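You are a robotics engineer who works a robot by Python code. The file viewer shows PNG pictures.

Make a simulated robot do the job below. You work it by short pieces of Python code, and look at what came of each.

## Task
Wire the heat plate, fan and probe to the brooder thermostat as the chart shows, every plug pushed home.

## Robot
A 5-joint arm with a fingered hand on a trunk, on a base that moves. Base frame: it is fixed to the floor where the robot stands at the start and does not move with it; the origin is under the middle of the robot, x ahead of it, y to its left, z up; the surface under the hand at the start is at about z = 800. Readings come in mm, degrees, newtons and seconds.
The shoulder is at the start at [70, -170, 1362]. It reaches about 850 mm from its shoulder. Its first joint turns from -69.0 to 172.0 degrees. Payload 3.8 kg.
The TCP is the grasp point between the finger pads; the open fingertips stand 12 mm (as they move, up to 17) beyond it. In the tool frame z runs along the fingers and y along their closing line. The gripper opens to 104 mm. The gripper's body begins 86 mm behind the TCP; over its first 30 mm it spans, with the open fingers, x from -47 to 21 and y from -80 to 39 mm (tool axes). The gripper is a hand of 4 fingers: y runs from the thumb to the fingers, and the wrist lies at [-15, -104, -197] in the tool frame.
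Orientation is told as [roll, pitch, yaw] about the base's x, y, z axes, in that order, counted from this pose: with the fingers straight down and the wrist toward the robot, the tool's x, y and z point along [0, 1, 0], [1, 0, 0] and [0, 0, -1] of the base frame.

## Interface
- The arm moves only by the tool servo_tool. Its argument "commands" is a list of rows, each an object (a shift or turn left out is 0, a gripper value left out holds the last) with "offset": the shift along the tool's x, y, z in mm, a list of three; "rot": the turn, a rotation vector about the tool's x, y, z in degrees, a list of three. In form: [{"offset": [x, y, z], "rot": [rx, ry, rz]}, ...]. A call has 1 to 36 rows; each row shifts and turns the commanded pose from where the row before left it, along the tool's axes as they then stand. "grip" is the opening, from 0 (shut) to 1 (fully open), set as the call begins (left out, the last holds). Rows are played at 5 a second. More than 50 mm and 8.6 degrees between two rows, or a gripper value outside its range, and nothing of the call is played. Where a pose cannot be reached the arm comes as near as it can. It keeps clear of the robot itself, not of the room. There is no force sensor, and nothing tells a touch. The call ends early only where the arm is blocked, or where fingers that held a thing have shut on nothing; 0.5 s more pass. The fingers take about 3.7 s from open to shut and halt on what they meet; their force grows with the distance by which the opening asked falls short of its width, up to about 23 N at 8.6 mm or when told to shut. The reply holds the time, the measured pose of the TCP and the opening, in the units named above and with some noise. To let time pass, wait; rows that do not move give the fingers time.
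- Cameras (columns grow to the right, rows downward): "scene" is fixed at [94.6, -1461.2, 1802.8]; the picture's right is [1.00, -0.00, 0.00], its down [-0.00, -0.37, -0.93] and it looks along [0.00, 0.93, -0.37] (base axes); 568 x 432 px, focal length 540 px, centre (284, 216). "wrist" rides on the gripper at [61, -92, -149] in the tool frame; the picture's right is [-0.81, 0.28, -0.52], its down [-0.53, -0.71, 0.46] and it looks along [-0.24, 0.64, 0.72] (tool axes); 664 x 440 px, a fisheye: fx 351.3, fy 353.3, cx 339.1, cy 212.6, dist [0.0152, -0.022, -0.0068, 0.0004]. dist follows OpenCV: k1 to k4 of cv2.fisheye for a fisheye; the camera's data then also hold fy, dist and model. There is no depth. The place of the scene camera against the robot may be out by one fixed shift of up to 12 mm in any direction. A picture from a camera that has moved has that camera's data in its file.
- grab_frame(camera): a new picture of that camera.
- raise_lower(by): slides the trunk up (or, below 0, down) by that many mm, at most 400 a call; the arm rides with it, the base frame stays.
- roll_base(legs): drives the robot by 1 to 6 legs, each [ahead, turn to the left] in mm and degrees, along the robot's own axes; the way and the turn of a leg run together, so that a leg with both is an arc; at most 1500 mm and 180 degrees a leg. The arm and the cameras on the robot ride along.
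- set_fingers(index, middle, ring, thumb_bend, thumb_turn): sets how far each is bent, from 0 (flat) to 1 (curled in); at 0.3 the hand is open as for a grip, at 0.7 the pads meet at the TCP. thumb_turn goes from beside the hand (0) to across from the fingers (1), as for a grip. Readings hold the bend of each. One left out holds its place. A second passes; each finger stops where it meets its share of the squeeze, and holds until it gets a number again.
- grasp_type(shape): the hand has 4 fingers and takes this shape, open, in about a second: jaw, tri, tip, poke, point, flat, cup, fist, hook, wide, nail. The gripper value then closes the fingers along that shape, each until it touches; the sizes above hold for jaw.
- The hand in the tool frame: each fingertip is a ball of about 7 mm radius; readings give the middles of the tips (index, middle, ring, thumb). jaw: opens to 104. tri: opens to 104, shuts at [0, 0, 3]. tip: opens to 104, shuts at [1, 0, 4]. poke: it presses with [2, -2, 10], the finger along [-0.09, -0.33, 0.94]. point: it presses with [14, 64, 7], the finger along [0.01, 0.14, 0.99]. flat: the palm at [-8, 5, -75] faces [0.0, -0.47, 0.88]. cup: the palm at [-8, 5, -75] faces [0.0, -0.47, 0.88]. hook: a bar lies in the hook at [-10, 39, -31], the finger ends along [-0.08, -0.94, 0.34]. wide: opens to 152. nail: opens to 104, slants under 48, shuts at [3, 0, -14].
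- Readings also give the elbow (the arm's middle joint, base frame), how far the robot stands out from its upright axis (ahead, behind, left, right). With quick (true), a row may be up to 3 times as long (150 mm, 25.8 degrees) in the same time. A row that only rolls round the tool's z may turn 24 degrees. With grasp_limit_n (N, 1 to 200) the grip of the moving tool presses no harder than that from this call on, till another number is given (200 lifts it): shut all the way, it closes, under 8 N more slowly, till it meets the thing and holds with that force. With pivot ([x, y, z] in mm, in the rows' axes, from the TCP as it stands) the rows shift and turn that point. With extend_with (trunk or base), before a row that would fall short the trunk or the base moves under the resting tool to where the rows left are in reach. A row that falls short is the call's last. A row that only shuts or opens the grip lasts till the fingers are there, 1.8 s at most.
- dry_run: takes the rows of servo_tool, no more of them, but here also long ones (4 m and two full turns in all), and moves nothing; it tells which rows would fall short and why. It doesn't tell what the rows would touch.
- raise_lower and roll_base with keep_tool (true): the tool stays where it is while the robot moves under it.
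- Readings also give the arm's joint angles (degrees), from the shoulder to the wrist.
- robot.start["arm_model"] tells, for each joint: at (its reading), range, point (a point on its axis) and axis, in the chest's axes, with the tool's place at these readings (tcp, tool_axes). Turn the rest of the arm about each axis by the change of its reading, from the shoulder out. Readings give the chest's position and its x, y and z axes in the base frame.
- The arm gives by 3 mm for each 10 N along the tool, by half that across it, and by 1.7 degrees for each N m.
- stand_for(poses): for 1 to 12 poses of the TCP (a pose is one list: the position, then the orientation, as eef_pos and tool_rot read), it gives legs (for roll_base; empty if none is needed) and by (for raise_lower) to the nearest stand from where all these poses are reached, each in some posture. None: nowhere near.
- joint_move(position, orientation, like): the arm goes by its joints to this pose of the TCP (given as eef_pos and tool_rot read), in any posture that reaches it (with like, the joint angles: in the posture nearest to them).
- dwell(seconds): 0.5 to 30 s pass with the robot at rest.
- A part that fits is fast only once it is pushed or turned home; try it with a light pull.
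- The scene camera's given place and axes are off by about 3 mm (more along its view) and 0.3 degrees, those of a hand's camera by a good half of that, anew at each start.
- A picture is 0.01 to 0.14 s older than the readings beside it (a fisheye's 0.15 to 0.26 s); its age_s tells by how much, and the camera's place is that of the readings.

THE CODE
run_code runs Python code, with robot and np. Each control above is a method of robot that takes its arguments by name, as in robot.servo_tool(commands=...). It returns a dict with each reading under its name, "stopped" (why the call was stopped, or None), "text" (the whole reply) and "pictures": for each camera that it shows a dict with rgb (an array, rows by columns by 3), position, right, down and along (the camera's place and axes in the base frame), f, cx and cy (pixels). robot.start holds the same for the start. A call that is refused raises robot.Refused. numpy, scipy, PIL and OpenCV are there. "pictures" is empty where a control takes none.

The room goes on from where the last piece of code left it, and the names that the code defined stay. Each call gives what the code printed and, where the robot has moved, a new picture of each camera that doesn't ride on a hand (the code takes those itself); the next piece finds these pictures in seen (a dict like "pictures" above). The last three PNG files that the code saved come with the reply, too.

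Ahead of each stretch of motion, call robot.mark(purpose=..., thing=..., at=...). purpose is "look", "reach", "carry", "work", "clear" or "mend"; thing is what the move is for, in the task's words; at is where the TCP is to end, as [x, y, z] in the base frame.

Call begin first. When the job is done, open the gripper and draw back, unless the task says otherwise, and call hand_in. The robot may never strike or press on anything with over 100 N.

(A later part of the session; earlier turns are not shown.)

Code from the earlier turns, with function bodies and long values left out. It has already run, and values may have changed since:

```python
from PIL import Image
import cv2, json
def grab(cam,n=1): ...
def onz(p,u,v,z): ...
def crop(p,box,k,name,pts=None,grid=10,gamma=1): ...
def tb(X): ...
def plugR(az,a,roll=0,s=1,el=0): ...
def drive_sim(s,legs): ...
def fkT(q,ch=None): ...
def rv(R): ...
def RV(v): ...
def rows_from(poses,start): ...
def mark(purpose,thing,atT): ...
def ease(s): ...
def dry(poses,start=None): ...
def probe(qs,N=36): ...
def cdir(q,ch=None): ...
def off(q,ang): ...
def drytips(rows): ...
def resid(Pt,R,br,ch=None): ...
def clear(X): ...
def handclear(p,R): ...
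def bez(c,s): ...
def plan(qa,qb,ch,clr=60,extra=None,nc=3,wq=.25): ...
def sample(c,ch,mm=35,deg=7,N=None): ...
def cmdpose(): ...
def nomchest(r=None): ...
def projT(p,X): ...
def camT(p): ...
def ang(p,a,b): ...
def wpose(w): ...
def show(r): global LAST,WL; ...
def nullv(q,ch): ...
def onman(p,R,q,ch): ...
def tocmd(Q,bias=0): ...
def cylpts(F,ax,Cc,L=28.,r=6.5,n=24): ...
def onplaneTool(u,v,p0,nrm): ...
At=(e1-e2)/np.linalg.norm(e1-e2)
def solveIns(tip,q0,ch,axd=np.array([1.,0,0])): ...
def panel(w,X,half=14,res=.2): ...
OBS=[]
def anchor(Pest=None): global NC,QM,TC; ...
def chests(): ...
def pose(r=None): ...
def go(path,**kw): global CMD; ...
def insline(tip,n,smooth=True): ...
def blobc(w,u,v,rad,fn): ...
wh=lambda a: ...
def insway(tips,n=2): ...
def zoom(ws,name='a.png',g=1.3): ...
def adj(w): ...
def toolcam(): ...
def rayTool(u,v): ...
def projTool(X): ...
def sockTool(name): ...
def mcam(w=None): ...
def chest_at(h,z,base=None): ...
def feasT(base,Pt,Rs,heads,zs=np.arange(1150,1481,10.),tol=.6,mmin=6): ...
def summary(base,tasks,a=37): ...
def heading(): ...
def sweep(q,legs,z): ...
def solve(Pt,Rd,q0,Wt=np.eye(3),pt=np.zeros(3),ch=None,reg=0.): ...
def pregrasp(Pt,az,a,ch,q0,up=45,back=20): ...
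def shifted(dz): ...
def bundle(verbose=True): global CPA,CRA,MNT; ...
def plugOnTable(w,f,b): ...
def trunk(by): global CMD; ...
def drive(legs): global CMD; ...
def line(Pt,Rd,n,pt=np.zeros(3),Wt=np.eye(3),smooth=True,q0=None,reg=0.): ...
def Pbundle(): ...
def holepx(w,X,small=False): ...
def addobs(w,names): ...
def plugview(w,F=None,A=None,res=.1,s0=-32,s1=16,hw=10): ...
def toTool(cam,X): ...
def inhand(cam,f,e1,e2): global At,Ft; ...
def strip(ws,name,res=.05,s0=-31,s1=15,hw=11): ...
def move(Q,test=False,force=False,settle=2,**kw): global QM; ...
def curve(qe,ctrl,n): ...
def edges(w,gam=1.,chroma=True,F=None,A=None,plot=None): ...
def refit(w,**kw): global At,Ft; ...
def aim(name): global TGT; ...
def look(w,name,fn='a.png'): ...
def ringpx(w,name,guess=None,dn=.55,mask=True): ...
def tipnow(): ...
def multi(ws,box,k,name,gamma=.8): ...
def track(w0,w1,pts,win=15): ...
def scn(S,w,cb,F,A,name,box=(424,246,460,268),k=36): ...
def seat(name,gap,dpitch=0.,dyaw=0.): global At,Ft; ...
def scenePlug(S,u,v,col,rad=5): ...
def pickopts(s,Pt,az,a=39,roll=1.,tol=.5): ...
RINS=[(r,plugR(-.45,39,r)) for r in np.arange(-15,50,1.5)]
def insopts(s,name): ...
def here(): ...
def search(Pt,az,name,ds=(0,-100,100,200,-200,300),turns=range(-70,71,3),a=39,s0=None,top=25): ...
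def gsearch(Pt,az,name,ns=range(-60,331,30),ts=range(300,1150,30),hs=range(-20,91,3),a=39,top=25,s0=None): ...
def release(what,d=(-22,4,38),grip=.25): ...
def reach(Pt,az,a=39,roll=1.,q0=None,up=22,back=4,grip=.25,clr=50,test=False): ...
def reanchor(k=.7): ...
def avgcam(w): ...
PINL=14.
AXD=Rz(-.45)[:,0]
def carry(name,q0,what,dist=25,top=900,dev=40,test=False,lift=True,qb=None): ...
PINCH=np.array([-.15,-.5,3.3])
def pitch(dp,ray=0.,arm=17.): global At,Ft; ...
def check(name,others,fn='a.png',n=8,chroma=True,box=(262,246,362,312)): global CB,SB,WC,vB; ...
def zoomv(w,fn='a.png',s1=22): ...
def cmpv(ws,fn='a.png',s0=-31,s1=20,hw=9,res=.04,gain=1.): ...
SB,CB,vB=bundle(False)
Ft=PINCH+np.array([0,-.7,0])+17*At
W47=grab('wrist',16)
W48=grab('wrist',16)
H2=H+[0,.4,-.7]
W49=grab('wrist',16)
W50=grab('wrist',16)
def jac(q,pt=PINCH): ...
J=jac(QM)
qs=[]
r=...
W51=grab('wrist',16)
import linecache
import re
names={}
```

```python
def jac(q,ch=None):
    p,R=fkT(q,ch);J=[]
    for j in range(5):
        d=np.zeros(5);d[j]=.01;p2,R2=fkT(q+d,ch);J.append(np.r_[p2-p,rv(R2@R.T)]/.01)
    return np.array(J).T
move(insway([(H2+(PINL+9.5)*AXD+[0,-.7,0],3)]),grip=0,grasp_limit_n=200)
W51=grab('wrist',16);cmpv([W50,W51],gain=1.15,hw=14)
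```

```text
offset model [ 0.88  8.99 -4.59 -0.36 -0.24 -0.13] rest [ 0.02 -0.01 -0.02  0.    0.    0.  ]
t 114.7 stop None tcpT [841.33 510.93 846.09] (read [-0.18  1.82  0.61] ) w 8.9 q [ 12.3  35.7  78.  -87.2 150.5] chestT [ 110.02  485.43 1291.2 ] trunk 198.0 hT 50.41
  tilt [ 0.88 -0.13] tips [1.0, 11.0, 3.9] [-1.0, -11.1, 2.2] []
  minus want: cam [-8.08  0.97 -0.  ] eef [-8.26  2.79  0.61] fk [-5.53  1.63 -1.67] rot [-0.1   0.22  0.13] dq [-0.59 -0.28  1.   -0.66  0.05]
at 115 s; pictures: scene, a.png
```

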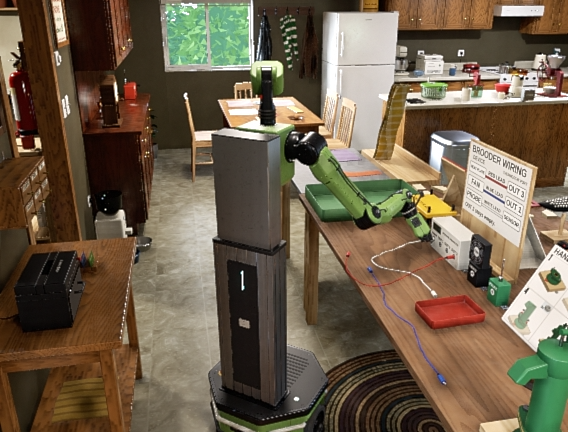

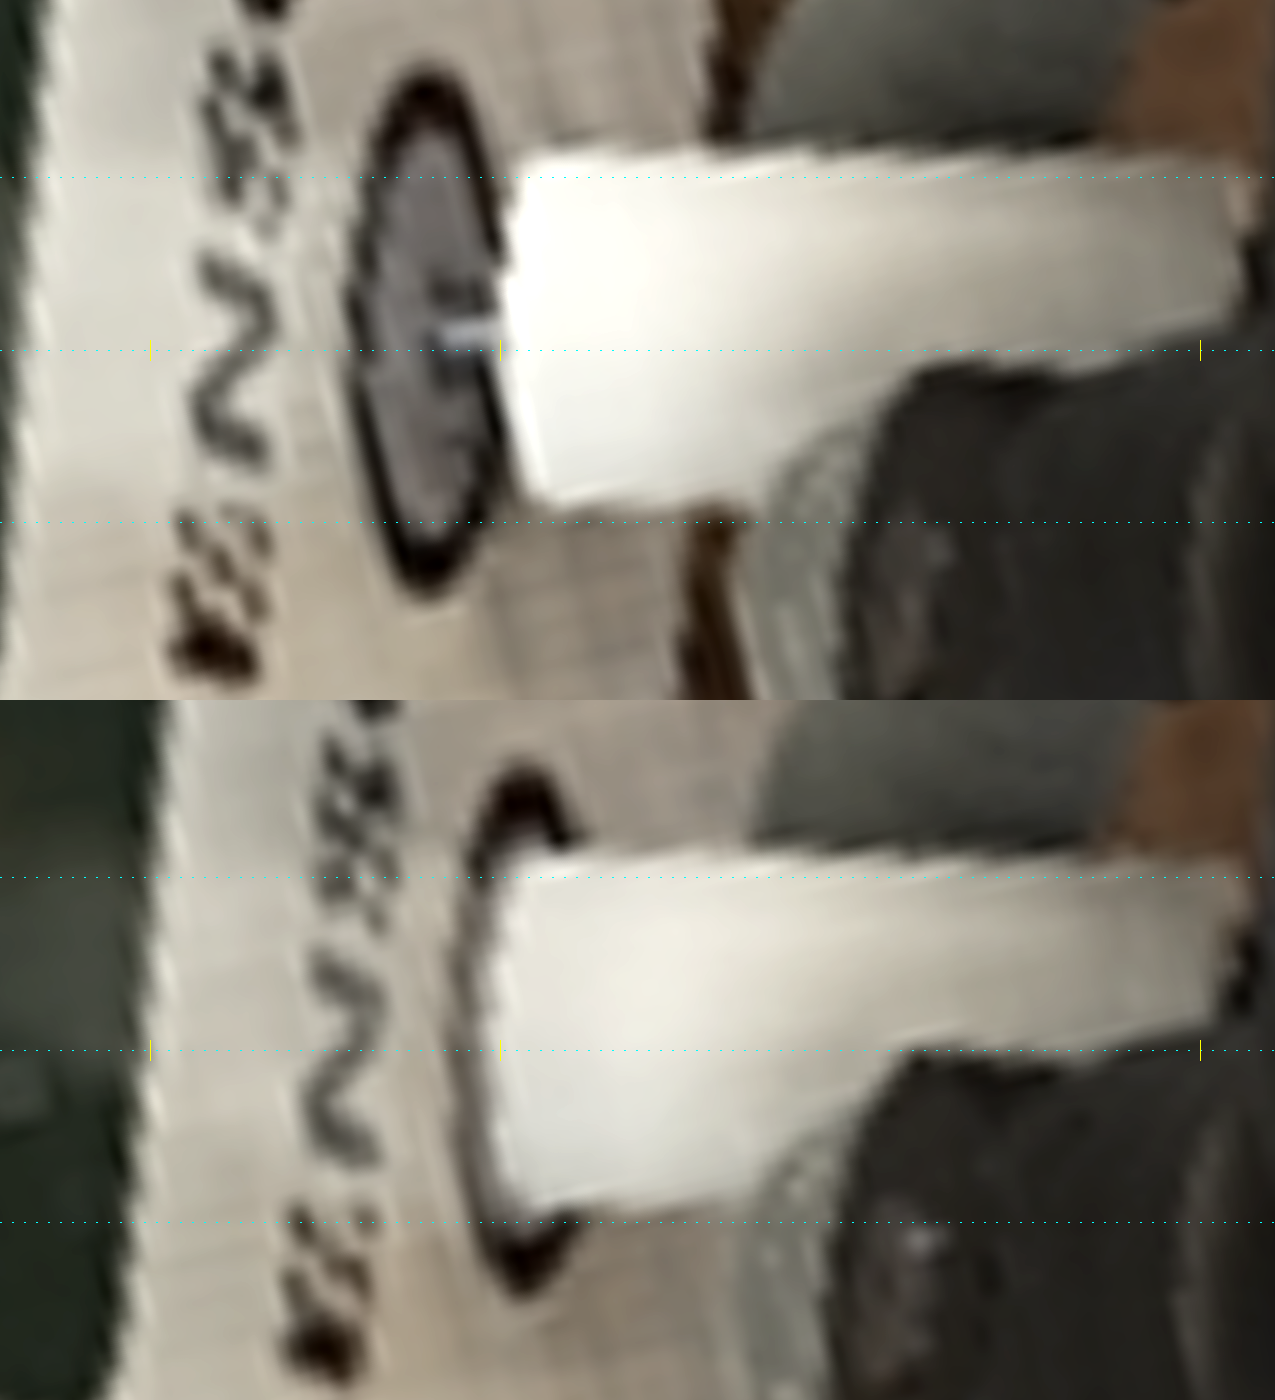

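```python
move(insway([(H2+(PINL+11.5)*AXD+[0,-.7,0],2)]),settle=1)
W52=grab('wrist',16);cmpv([W51,W52],gain=1.15,hw=14)
```

```text
offset model [ 1.04  9.07 -4.63 -0.37 -0.24 -0.14] rest [ 0.02 -0.01 -0.02  0.    0.    0.  ]
t 115.5 stop None tcpT [841.32 511.12 847.59] (read [ 2.63  0.87 -1.09] ) w 8.9 q [ 12.7  35.7  77.4 -87.  150.4] chestT [ 109.67  485.2  1292.5 ] trunk 198.0 hT 50.4
  tilt [ 0.9  -0.16] tips [1.0, 11.0, 3.9] [-1.8, -10.8, 1.2] []
  minus want: cam [-10.09   1.17   1.51] eef [-7.46  2.04  0.41] fk [-5.51  1.57 -1.62] rot [-0.07  0.32  0.07] dq [-0.53 -0.29  0.95 -0.76  0.14]
at 115 s; pictures: scene, a.png
```

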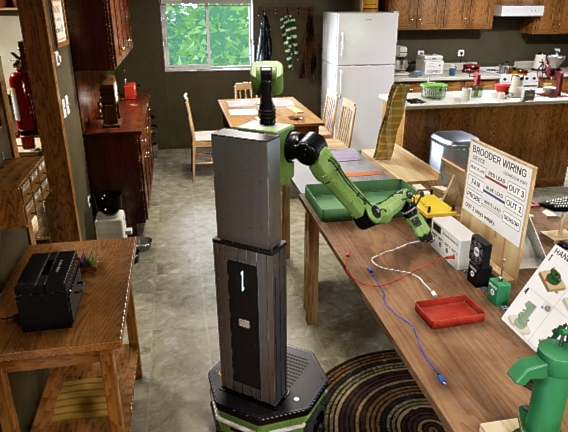

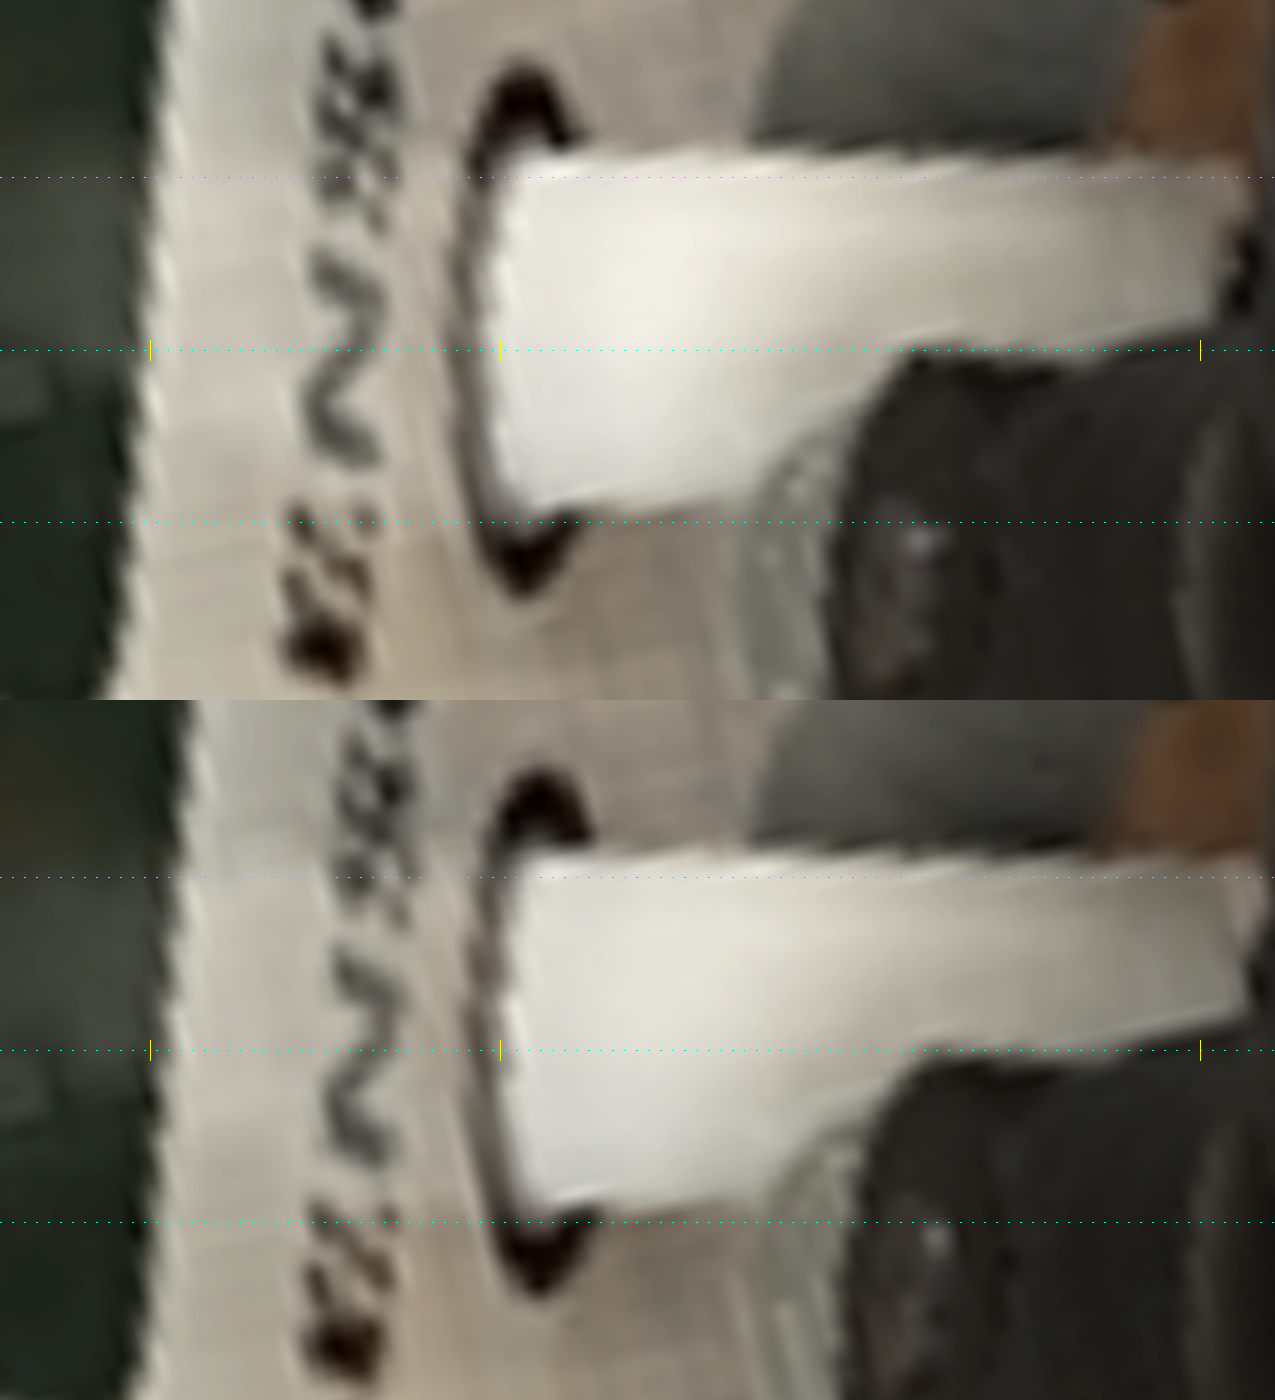

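```python
move(insway([(H2+(PINL-3.5)*AXD+[0,0,0],4)]))
W53=grab('wrist',16);cmpv([W52,W53],gain=1.15,hw=14)
```

```text
offset model [ 1.13  9.11 -4.65 -0.37 -0.24 -0.14] rest [ 0.02 -0.01 -0.02  0.    0.    0.  ]
t 116.7 stop None tcpT [839.09 512.82 845.6 ] (read [ 0.49 -0.77  1.4 ] ) w 8.8 q [ 11.1  35.9  80.2 -87.8 151.5] chestT [ 115.06  485.13 1291.9 ] trunk 198.0 hT 50.4
  tilt [0.74 0.04] tips [1.0, 11.0, 3.9] [0.6, -11.4, 2.1] []
  minus want: cam [ 2.68  2.06 -0.49] eef [3.17 1.29 0.91] fk [3.03 1.47 1.77] rot [ 0.2  -0.19  0.21] dq [ 0.3   0.08 -0.26  0.53 -0.16]
at 117 s; pictures: scene, a.png
```

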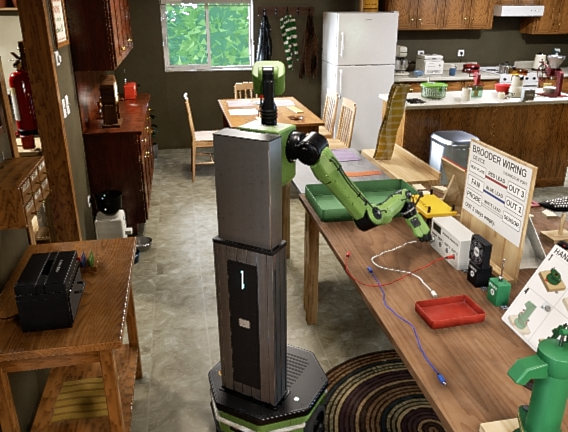

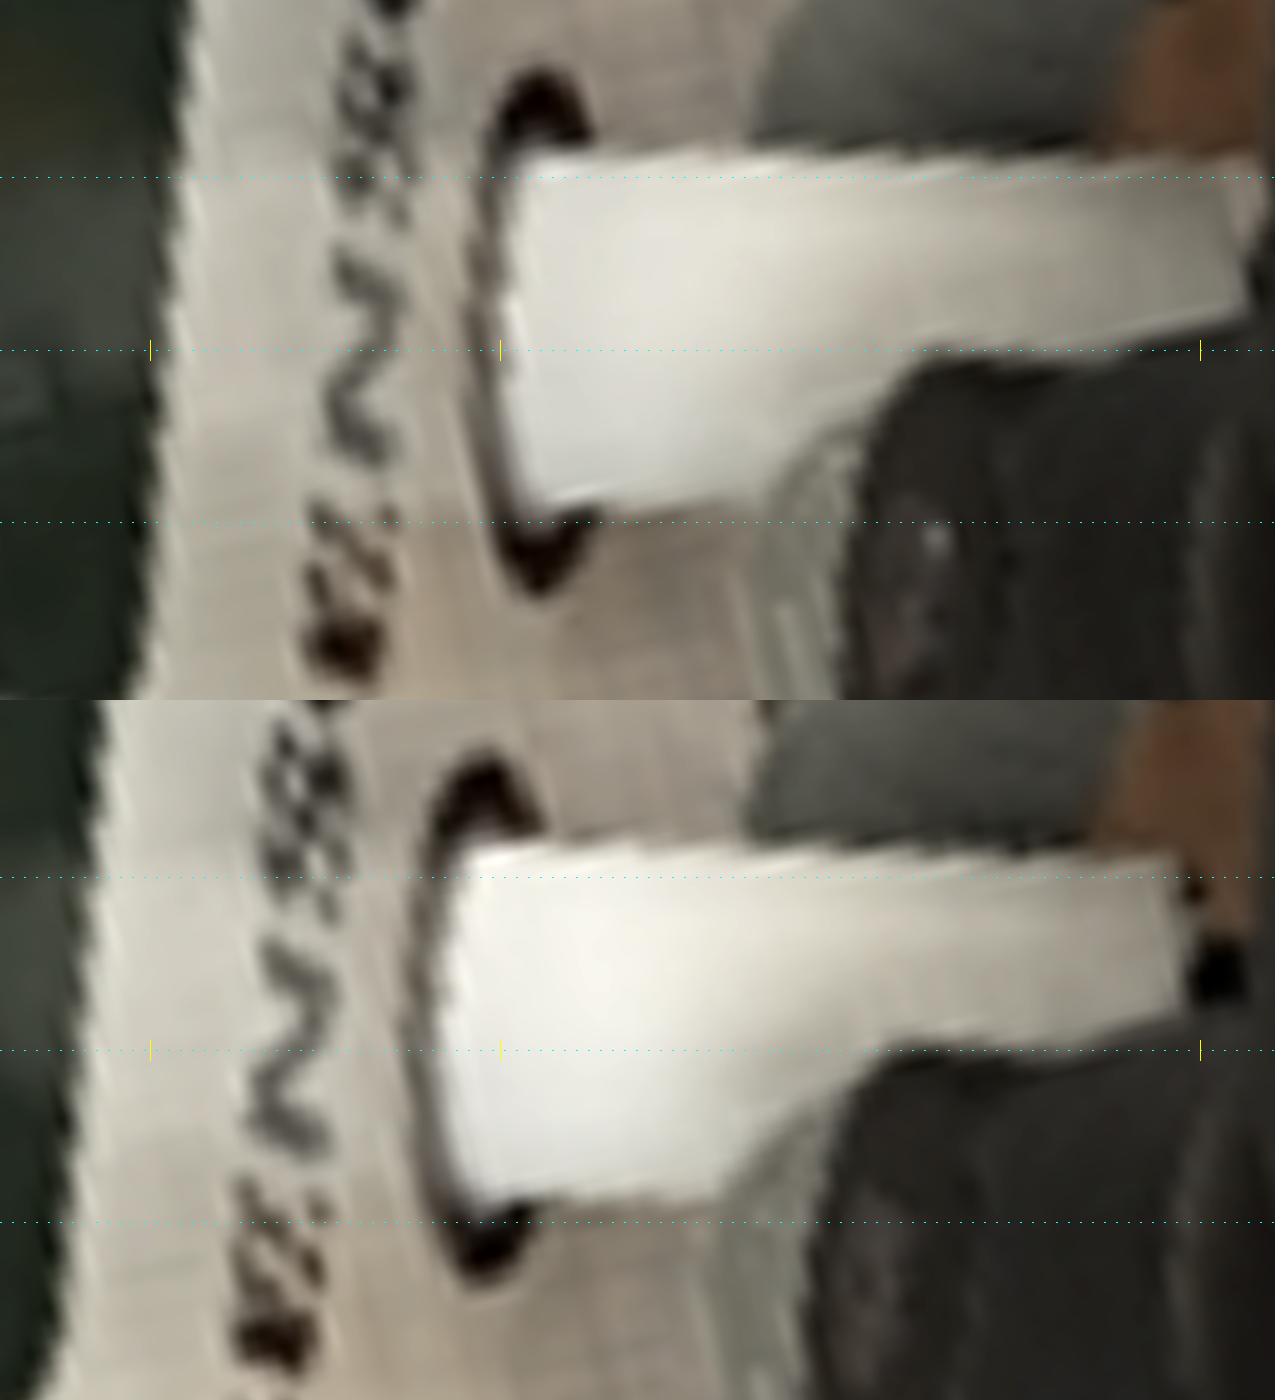

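```python
print([(i,list(d)) for i,(w,d) in enumerate(OBS)])
ims=[cv2.resize(w['rgb'][245:335,270:380],None,fx=4,fy=4,interpolation=cv2.INTER_CUBIC) for w,d in OBS[-16:]]
Image.fromarray(np.vstack([np.hstack(ims[i:i+4]) for i in range(0,16,4)])).save('a.png')
S=grab('scene',12);crop(S,(320,200,520,400),6,'b.png')
```

```text
[(0, ['heat', 'sensor', 'out2', 'out3']), (1, ['sensor', 'out1', 'out2', 'out3', 'fan', 'probe']), (2, ['sensor', 'out1', 'out2', 'out3', 'fan']), (3, ['out1', 'out2', 'out3', 'fan']), (4, ['out2', 'out3', 'fan']), (5, ['sensor', 'out1', 'out2', 'out3']), (6, ['sensor', 'out1', 'out2', 'out3', 'fan']), (7, ['sensor', 'out1', 'out2']), (8, ['sensor', 'out1', 'out2']), (9, ['sensor', 'out1', 'out2']), (10, ['sensor', 'out1', 'out2']), (11, ['out2', 'out3', 'fan']), (12, ['out2', 'fan', 'out3']), (13, ['out2', 'fan', 'out3']), (14, ['out2', 'fan', 'out3']), (15, ['out2', 'fan', 'out3']), (16, ['out2', 'out3']), (17, ['sensor', 'out1', 'out2']), (18, ['out1', 'out2', 'sensor']), (19, ['out1', 'out2', 'sensor']), (20, ['out1', 'out2', 'sensor']), (21, ['out1', 'out2', 'sensor'])]
at 117 s; pictures: a.png, b.png
```

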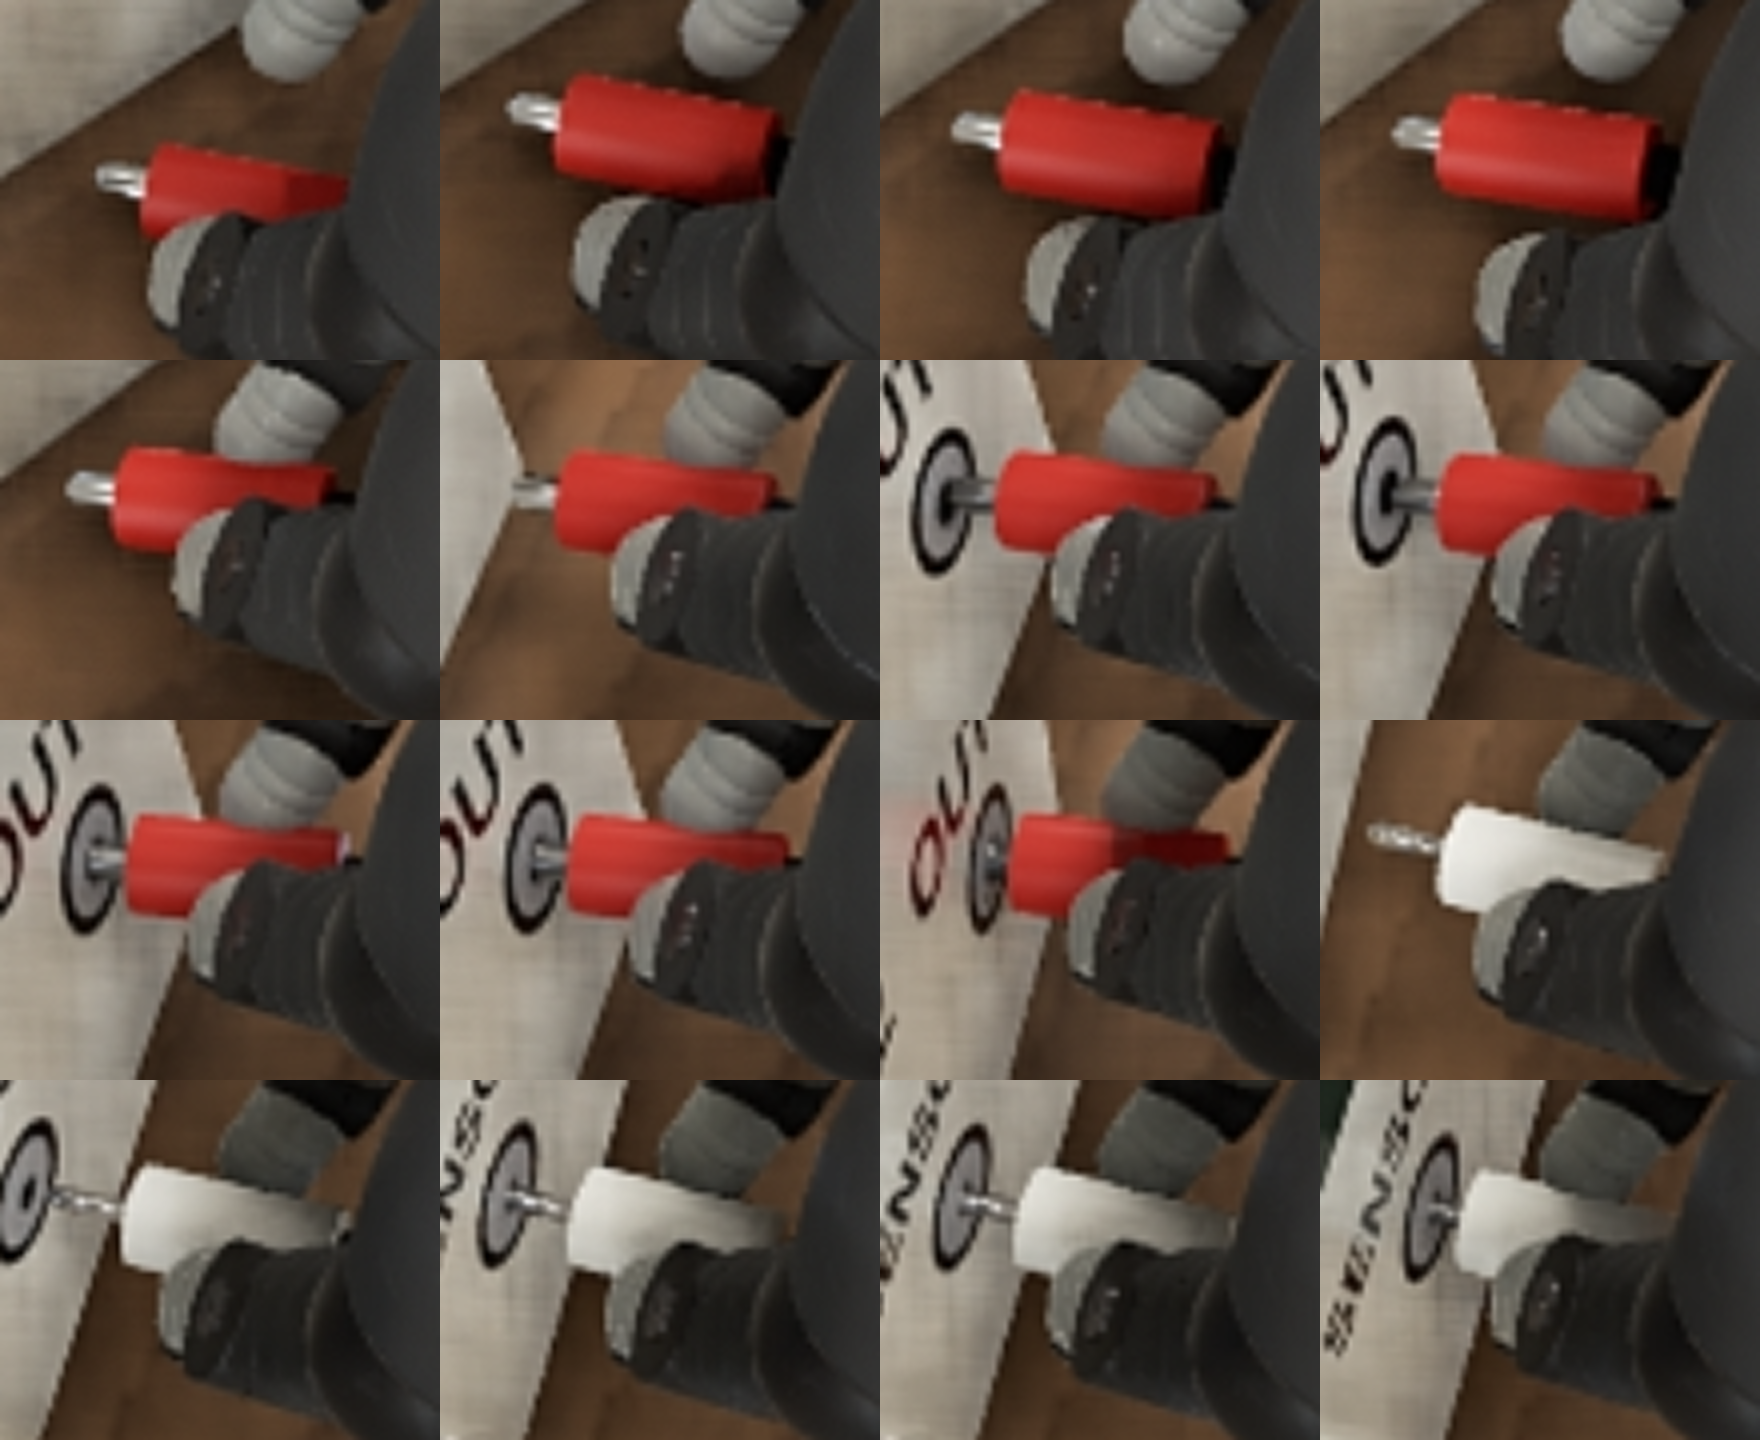

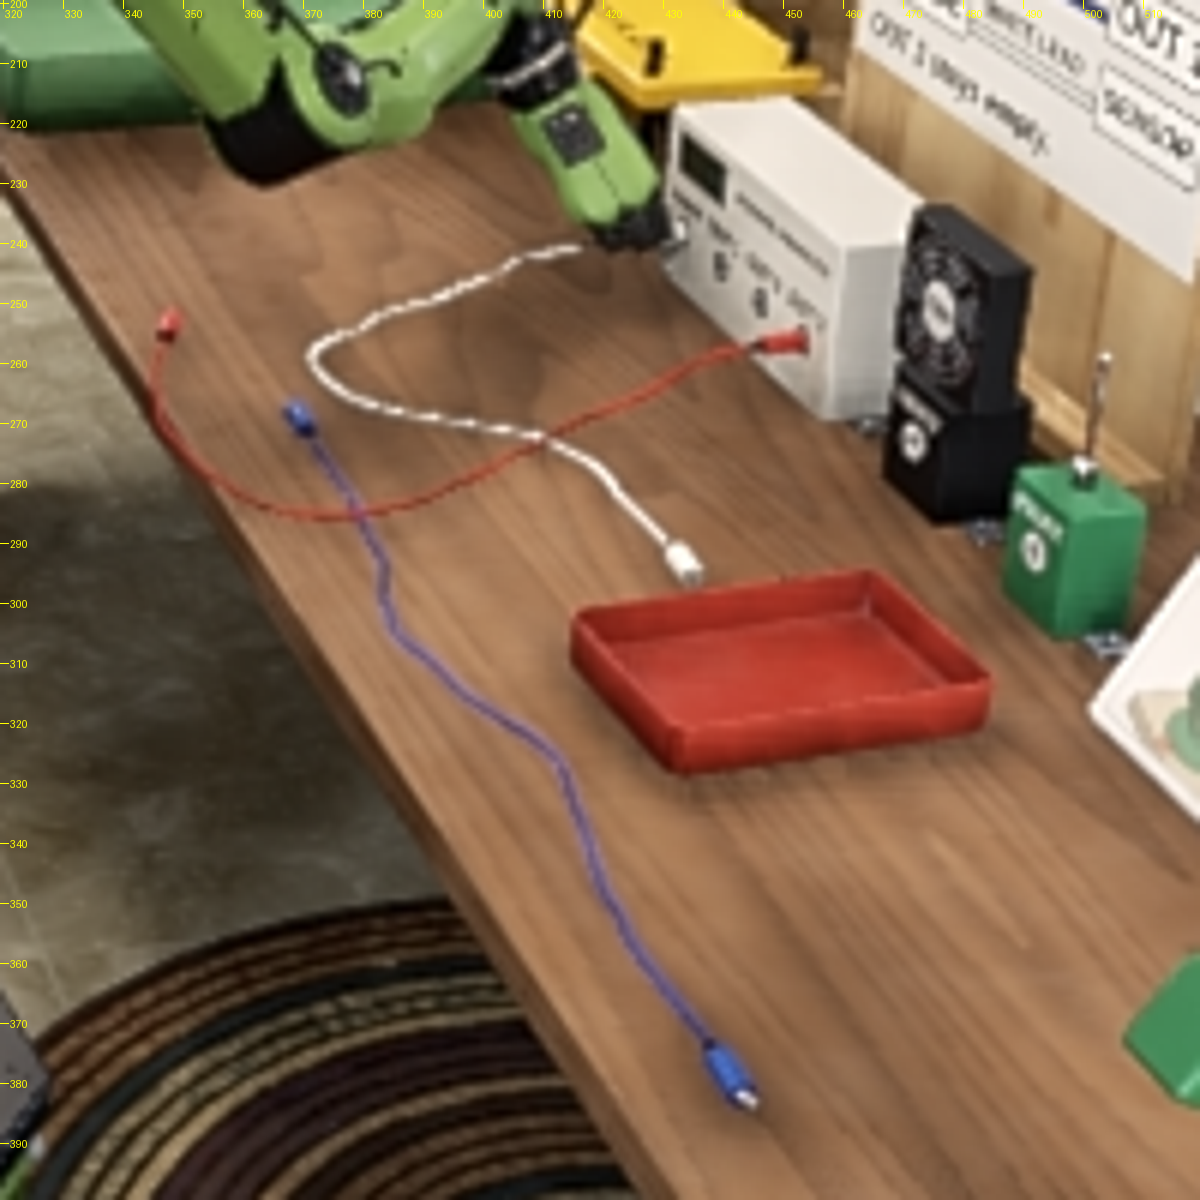

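```python
print(scenePlug(S,347.4,253.2,0),scenePlug(S,369,268.4,0),scenePlug(S,440.8,379,0),scenePlug(S,433,292.7,0))
for u,v in ((346,258),(345,263),(345,268)): print(tb(onz(S,u,v,803)))
PR=np.array([476,514,806.3])
search(PR,60,'heat',ds=(0,-60,60,-120,120,180,-180,240,-240,300),a=40)
```

```text
[476.41 519.54 806.3 ] [518.48 368.8  806.3 ] [ 486.22 -316.31  806.3 ] [682.52 138.89 806.3 ]
[458.9  483.18 803.  ]
[440.94 439.8  803.  ]
[427.58 397.23 803.  ]
60 -37 [175. 530.  13.] pick [1285.   40.  -45.  -15.  125.  -29.   42.    8.] ins None
0 -43 [125. 499.   7.] pick [1390.   40.  -27.  -15.   95.  -17.   38.    8.] ins None
120 -37 [225. 561.  13.] pick [1295.   40.  -53.   -9.  125.  -20.   48.   13.] ins None
60 -40 [176. 529.  10.] pick [1350.   40.  -40.  -13.  110.  -20.   42.   10.] ins None
0 -46 [125. 499.   4.] pick [1480.   40.  -16.  -12.   66.    1.   40.   11.] ins None
120 -40 [227. 558.  10.] pick [1430.   40.  -39.   -6.   91.   -1.   49.   17.] ins None
240 -40 [328. 618.  10.] pick [1385.   40.  -58.    0.  101.    7.   55.    8.] ins None
180 -40 [277. 588.  10.] pick [1470.   40.  -40.   -3.   79.   12.   52.   20.] ins None
at 117 s; pictures: none, as the robot has not moved
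```

```python
def isearch(s1,z1,name,ds=(-240,-180,-120,-60,0,60,120,180,240),turns=range(-60,61,4),top=25):
    out=[]
    for d in ds:
        for tu in turns:
            s=drive_sim(s1,[(d,tu)])
            if s[0]>330: continue
            g=insopts(s,name)
            if len(g):
                g=g[(abs(g[:,1]-z1)+5*np.maximum(0,20-g[:,-1])).argmin()];out.append((abs(d)/2+2*abs(tu)+abs(g[1]-z1)+5*max(0,20-g[-1]),d,tu,s,g))
    out.sort(key=lambda x:x[0])
    for c_,d,tu,s,g in out[:top]: print(round(c_),d,tu,s.round(0),g[1:].round(0))
s1=drive_sim(here(),[(120,-37)]);isearch(s1,1292,'heat')
print([r[0] for r in RINS])
```

```text
303 -120 36 [125. 500.  49.] [1155.   48.   33.   20.   84.  -94.  159.   13.]
333 -240 44 [ 35. 426.  57.] [1200.   50.   51.   25.   38.  -66.  159.   13.]
336 -180 40 [ 78. 464.  53.] [1160.   48.   41.   23.   67.  -86.  159.   13.]
389 -240 48 [ 40. 420.  61.] [1150.   45.   50.   30.   49.  -80.  158.   14.]
[np.float64(-15.0), np.float64(-13.5), np.float64(-12.0), np.float64(-10.5), np.float64(-9.0), np.float64(-7.5), np.float64(-6.0), np.float64(-4.5), np.float64(-3.0), np.float64(-1.5), np.float64(0.0), np.float64(1.5), np.float64(3.0), np.float64(4.5), np.float64(6.0), np.float64(7.5), np.float64(9.0), np.float64(10.5), np.float64(12.0), np.float64(13.5), np.float64(15.0), np.float64(16.5), np.float64(18.0), np.float64(19.5), np.float64(21.0), np.float64(22.5), np.float64(24.0), np.float64(25.5), np.float64(27.0), np.float64(28.5), np.float64(30.0), np.float64(31.5), np.float64(33.0), np.float64(34.5), np.float64(36.0), np.float64(37.5), np.float64(39.0), np.float64(40.5), np.float64(42.0), np.float64(43.5), np.float64(45.0), np.float64(46.5), np.float64(48.0), np.float64(49.5)]
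at 117 s; pictures: none, as the robot has not moved
```

```python
o=gsearch(PR,60,'heat',ns=range(-30,331,30),ts=range(560,1000,30),hs=np.arange(-15,40,1.5),a=40,top=40)
```

```text
1385
212 [ 60. 740.  14.] pick [1285.   40.  -38.   43.  112.  -25.  100.   28.] ins [1275.   50.   48.    3.   35.  -54.  130.   15.]
220 [ 60. 740.  12.] pick [1255.   40.  -38.   48.  118.  -29.  104.   26.] ins [1255.   50.   49.    1.   39.  -57.  129.   19.]
220 [ 90. 770.  10.] pick [1300.   40.  -40.   44.  108.  -18.   99.   26.] ins [1300.   48.   41.    2.   44.  -55.  127.   24.]
222 [ 60. 770.  12.] pick [1280.   40.  -39.   49.  110.  -21.  105.   27.] ins [1280.   48.   49.    4.   33.  -52.  128.   13.]
225 [ 90. 770.   9.] pick [1280.   40.  -40.   47.  112.  -21.  101.   26.] ins [1280.   50.   42.    0.   47.  -59.  127.   23.]
230 [120. 770.   9.] pick [1315.   40.  -42.   41.  108.  -15.   95.   24.] ins [1315.   50.   35.   -0.   52.  -57.  127.   23.]
230 [ 90. 770.  12.] pick [1325.   40.  -39.   41.  103.  -14.   96.   27.] ins [1325.   48.   42.    3.   37.  -50.  128.   17.]
236 [ 90. 800.   9.] pick [1295.   40.  -41.   49.  106.  -14.  103.   25.] ins [1295.   46.   41.    3.   45.  -57.  125.   25.]
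237 [ 90. 740.  14.] pick [1345.   40.  -37.   34.  102.  -15.   90.   29.] ins [1330.   50.   43.    2.   35.  -48.  130.   15.]
238 [ 60. 770.  10.] pick [1255.   40.  -39.   53.  114.  -24.  108.   27.] ins [1255.   48.   49.    2.   39.  -58.  127.   19.]
239 [120. 770.  10.] pick [1340.   40.  -41.   37.  102.  -11.   92.   25.] ins [1340.   50.   35.    1.   47.  -52.  128.   24.]
240 [ 60. 770.  14.] pick [1305.   40.  -38.   45.  105.  -17.  102.   28.] ins [1285.   46.   48.    5.   35.  -53.  128.   15.]
240 [120. 800.   6.] pick [1290.   40.  -43.   49.  109.  -14.  101.   23.] ins [1290.   48.   36.   -0.   56.  -62.  124.   23.]
242 [ 30. 710.  16.] pick [1255.   40.  -36.   46.  117.  -33.  104.   27.] ins [1215.   50.   55.    4.   33.  -59.  132.   13.]
242 [ 60. 800.  12.] pick [1295.   40.  -39.   51.  104.  -14.  106.   27.] ins [1285.   45.   48.    6.   34.  -53.  125.   14.]
243 [ 90. 800.  10.] pick [1315.   40.  -40.   46.  102.  -11.  101.   26.] ins [1315.   46.   41.    4.   41.  -53.  126.   21.]
243 [ 90. 770.   8.] pick [1250.   40.  -41.   52.  118.  -25.  105.   25.] ins [1250.   50.   42.   -1.   52.  -64.  126.   22.]
245 [120. 800.   8.] pick [1310.   40.  -42.   46.  105.  -11.   99.   24.] ins [1310.   48.   35.    1.   53.  -59.  125.   24.]
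249 [120. 770.  12.] pick [1365.   40.  -39.   34.   96.   -7.   90.   27.] ins [1365.   48.   36.    2.   40.  -46.  128.   20.]
249 [150. 800.   4.] pick [1305.   40.  -45.   46.  108.  -11.   97.   21.] ins [1305.   50.   30.   -2.   63.  -63.  123.   21.]
250 [ 90. 800.  12.] pick [1335.   40.  -39.   43.   98.   -8.   99.   27.] ins [1335.   45.   42.    5.   36.  -48.  126.   16.]
250 [150. 770.   9.] pick [1355.   40.  -42.   34.  100.   -7.   88.   24.] ins [1355.   50.   30.   -1.   53.  -53.  127.   22.]
252 [120. 800.   9.] pick [1330.   40.  -41.   43.  101.   -8.   97.   25.] ins [1330.   46.   35.    2.   50.  -55.  125.   25.]
253 [ 90. 830.   8.] pick [1290.   40.  -41.   53.  103.  -10.  106.   25.] ins [1290.   45.   42.    4.   45.  -58.  123.   25.]
253 [120. 800.   4.] pick [1270.   40.  -43.   52.  113.  -17.  103.   23.] ins [1270.   50.   36.   -2.   59.  -65.  123.   21.]
254 [ 30. 740.  14.] pick [1220.   40.  -38.   58.  121.  -33.  114.   23.] ins [1205.   50.   56.    3.   34.  -60.  129.   14.]
255 [ 60. 800.   9.] pick [1255.   40.  -40.   57.  111.  -19.  111.   26.] ins [1255.   46.   49.    3.   38.  -58.  124.   18.]
257 [ 90. 770.  14.] pick [1355.   40.  -37.   37.   96.   -9.   93.   29.] ins [1340.   48.   42.    4.   34.  -46.  129.   14.]
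257 [ 30. 740.  12.] pick [1190.   40.  -39.   65.  125.  -36.  120.   19.] ins [1190.   50.   57.    2.   34.  -62.  129.   14.]
258 [ 30. 740.  16.] pick [1290.   40.  -36.   45.  108.  -24.  103.   30.] ins [1230.   48.   54.    6.   33.  -58.  130.   13.]
259 [ 30. 740.  15.] pick [1255.   40.  -37.   51.  115.  -29.  108.   29.] ins [1215.   48.   55.    5.   34.  -60.  129.   14.]
259 [120. 800.  10.] pick [1350.   40.  -40.   40.   96.   -5.   95.   26.] ins [1350.   46.   35.    4.   45.  -51.  126.   25.]
259 [ 60. 830.  10.] pick [1290.   40.  -39.   55.  101.  -10.  109.   27.] ins [1280.   44.   48.    6.   34.  -54.  123.   14.]
260 [150. 770.  10.] pick [1380.   40.  -40.   32.   94.   -3.   86.   26.] ins [1380.   50.   30.    1.   47.  -48.  128.   24.]
261 [120. 830.   4.] pick [1285.   40.  -43.   54.  107.  -10.  105.   23.] ins [1285.   46.   36.    1.   57.  -63.  121.   24.]
261 [ 90. 800.   6.] pick [1250.   40.  -42.   57.  115.  -20.  109.   24.] ins [1250.   48.   42.   -0.   52.  -65.  124.   23.]
262 [ 60. 830.   9.] pick [1270.   40.  -40.   58.  104.  -13.  112.   26.] ins [1270.   44.   49.    5.   35.  -55.  122.   15.]
263 [ 90. 830.  10.] pick [1325.   40.  -40.   48.   96.   -5.  103.   26.] ins [1325.   44.   41.    6.   39.  -51.  124.   19.]
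263 [150. 800.   8.] pick [1345.   40.  -43.   40.   99.   -5.   93.   23.] ins [1345.   48.   29.    1.   56.  -56.  125.   24.]
264 [150. 800.   3.] pick [1285.   40.  -45.   49.  112.  -14.   99.   21.] ins [1300.   50.   31.   -4.   62.  -63.  122.   19.]
at 117 s; pictures: none, as the robot has not moved
```

```python
import time
PBR=np.array([486,-312,806.3]);PWR=np.array([681,137,806.3]);PBL=np.array([517,362,806.3])
def pmap(Pt,az,a,ns,ts,hs,mmin=7,roll=1.):
    out=[]
    for n_ in ns:
        for t_ in ts:
            f=feasT([n_,t_],Pt,[(a,plugR(az,a,roll))],hs,zs=np.arange(1100,1486,10.),tol=.7,mmin=mmin)
            if len(f): out.append(np.c_[np.full(len(f),n_),np.full(len(f),t_),f])
    return np.vstack(out) if out else np.zeros((0,11))
t0=time.time()
for a in (40,34):
    M_=pmap(PBR,-91,a,range(-60,331,65),range(-900,700,80),np.arange(-120,121,4))
    for sg in (1,-1):
        m=M_[M_[:,9]*sg>0];print('a',a,'J7 sign',sg,len(m))
        seen_=set()
        for r_ in m[np.argsort(-m[:,-1])]:
            k=(r_[0],r_[1])
            if k in seen_: continue
            seen_.add(k);print(r_.round(0).astype(int).tolist())
print(time.time()-t0)
```

```text
a 40 J7 sign 1 8
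[330, 460, -12, 1180, 40, 14, 52, 62, -100, 158, 14]
[200, 460, 4, 1170, 40, 24, 57, 36, -93, 159, 13]
[265, 460, -4, 1190, 40, 17, 54, 49, -96, 160, 12]
[70, 380, 16, 1130, 40, 28, 59, 36, -103, 162, 10]
[330, -740, 116, 1100, 40, -57, 123, 89, 66, 91, 9]
[330, 540, -4, 1160, 40, 26, 60, 27, -79, 150, 7]
a 40 J7 sign -1 49
[200, 60, 24, 1480, 40, 1, 21, 41, -92, -151, 21]
[330, 60, 20, 1470, 40, -20, 17, 68, -97, -146, 18]
[330, 140, 12, 1440, 40, -19, 25, 71, -98, -155, 17]
[135, 60, 24, 1440, 40, 8, 24, 41, -98, -155, 17]
[200, -20, 28, 1480, 40, -1, 16, 48, -98, -145, 17]
[135, -20, 28, 1460, 40, 10, 18, 38, -98, -148, 17]
[265, 140, 16, 1460, 40, -8, 25, 54, -93, -156, 16]
[330, -20, 28, 1480, 40, -21, 11, 69, -100, -138, 15]
[265, -340, 44, 1480, 40, 13, -6, 36, -100, -117, 15]
[265, 60, 20, 1460, 40, -12, 19, 63, -100, -149, 15]
[135, -100, 32, 1470, 40, 13, 13, 34, -99, -142, 14]
[200, -260, 40, 1480, 40, 13, 1, 36, -101, -126, 14]
[200, -100, 32, 1480, 40, 1, 11, 50, -102, -138, 13]
[200, 140, 16, 1430, 40, 0, 26, 52, -98, -160, 12]
[200, -180, 36, 1480, 40, 5, 6, 46, -104, -132, 11]
[135, -180, 36, 1460, 40, 14, 9, 37, -104, -136, 11]
[330, 220, 12, 1480, 40, -8, 28, 40, -77, -161, 11]
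[265, -420, 44, 1440, 40, 21, -12, 31, -104, -111, 11]
[265, -100, 32, 1480, 40, -10, 8, 62, -104, -135, 11]
[330, -180, 40, 1480, 40, -15, -1, 68, -105, -124, 10]
[135, 140, 20, 1420, 40, 10, 29, 37, -94, -162, 10]
[5, -20, 32, 1370, 40, 25, 27, 30, -105, -156, 10]
[330, -340, 48, 1470, 40, 0, -10, 54, -106, -112, 9]
[330, -420, 48, 1460, 40, 14, -14, 36, -101, -107, 9]
[70, -100, 32, 1420, 40, 19, 17, 37, -107, -146, 8]
[5, 60, 28, 1340, 40, 23, 32, 35, -107, -163, 8]
[265, 220, 12, 1450, 40, -2, 30, 42, -85, -164, 8]
[70, -180, 36, 1420, 40, 22, 13, 33, -107, -140, 8]
[70, 60, 24, 1380, 40, 14, 27, 45, -108, -159, 7]
a 34 J7 sign 1 13
[330, 460, -12, 1220, 34, 19, 49, 50, -94, 153, 19]
[265, 460, -4, 1210, 34, 23, 52, 40, -92, 154, 18]
[135, 380, 8, 1220, 34, 27, 51, 34, -97, 162, 10]
[200, 460, 4, 1170, 34, 30, 57, 30, -92, 152, 10]
[265, 380, -8, 1240, 34, 14, 45, 62, -106, 162, 9]
[70, 380, 16, 1130, 34, 34, 60, 29, -102, 156, 9]
[330, -580, 100, 1120, 34, -57, 135, 121, 36, 82, 9]
[200, 380, 0, 1250, 34, 20, 46, 47, -100, 163, 9]
[330, 380, -12, 1280, 34, 7, 43, 64, -100, 164, 8]
[330, -660, 108, 1130, 34, -58, 128, 108, 46, 84, 8]
[265, -740, 108, 1100, 34, -59, 128, 85, 68, 83, 7]
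a 34 J7 sign -1 34
[135, -20, 24, 1470, 34, 12, 17, 37, -96, -154, 17]
[265, 60, 16, 1470, 34, -9, 19, 63, -98, -156, 16]
[135, -100, 28, 1470, 34, 12, 12, 41, -100, -147, 15]
[135, -180, 32, 1470, 34, 15, 8, 38, -101, -141, 14]
[200, 60, 16, 1450, 34, 0, 20, 57, -102, -159, 13]
[200, -260, 36, 1480, 34, 10, 0, 44, -103, -131, 12]
[70, -100, 28, 1430, 34, 21, 15, 35, -104, -151, 11]
[135, 60, 20, 1450, 34, 11, 22, 39, -96, -161, 11]
[200, -180, 32, 1480, 34, 4, 5, 52, -104, -137, 11]
[265, -100, 28, 1480, 34, -10, 7, 67, -104, -141, 11]
[70, -180, 32, 1430, 34, 24, 11, 33, -105, -144, 10]
[330, 140, 8, 1460, 34, -15, 24, 66, -94, -162, 10]
[330, -420, 48, 1460, 34, 7, -14, 49, -103, -112, 9]
[135, -340, 36, 1430, 34, 27, -2, 29, -105, -129, 9]
[70, -20, 24, 1410, 34, 17, 20, 42, -106, -157, 9]
[265, 140, 12, 1480, 34, -3, 23, 47, -88, -163, 9]
[330, 60, 12, 1430, 34, -22, 19, 83, -106, -155, 9]
[200, -420, 40, 1430, 34, 27, -9, 28, -103, -119, 8]
[265, -420, 44, 1440, 34, 14, -11, 46, -108, -116, 7]
[70, 60, 20, 1390, 34, 18, 25, 42, -105, -165, 7]
3.4123260974884033
at 117 s; pictures: none, as the robot has not moved
```

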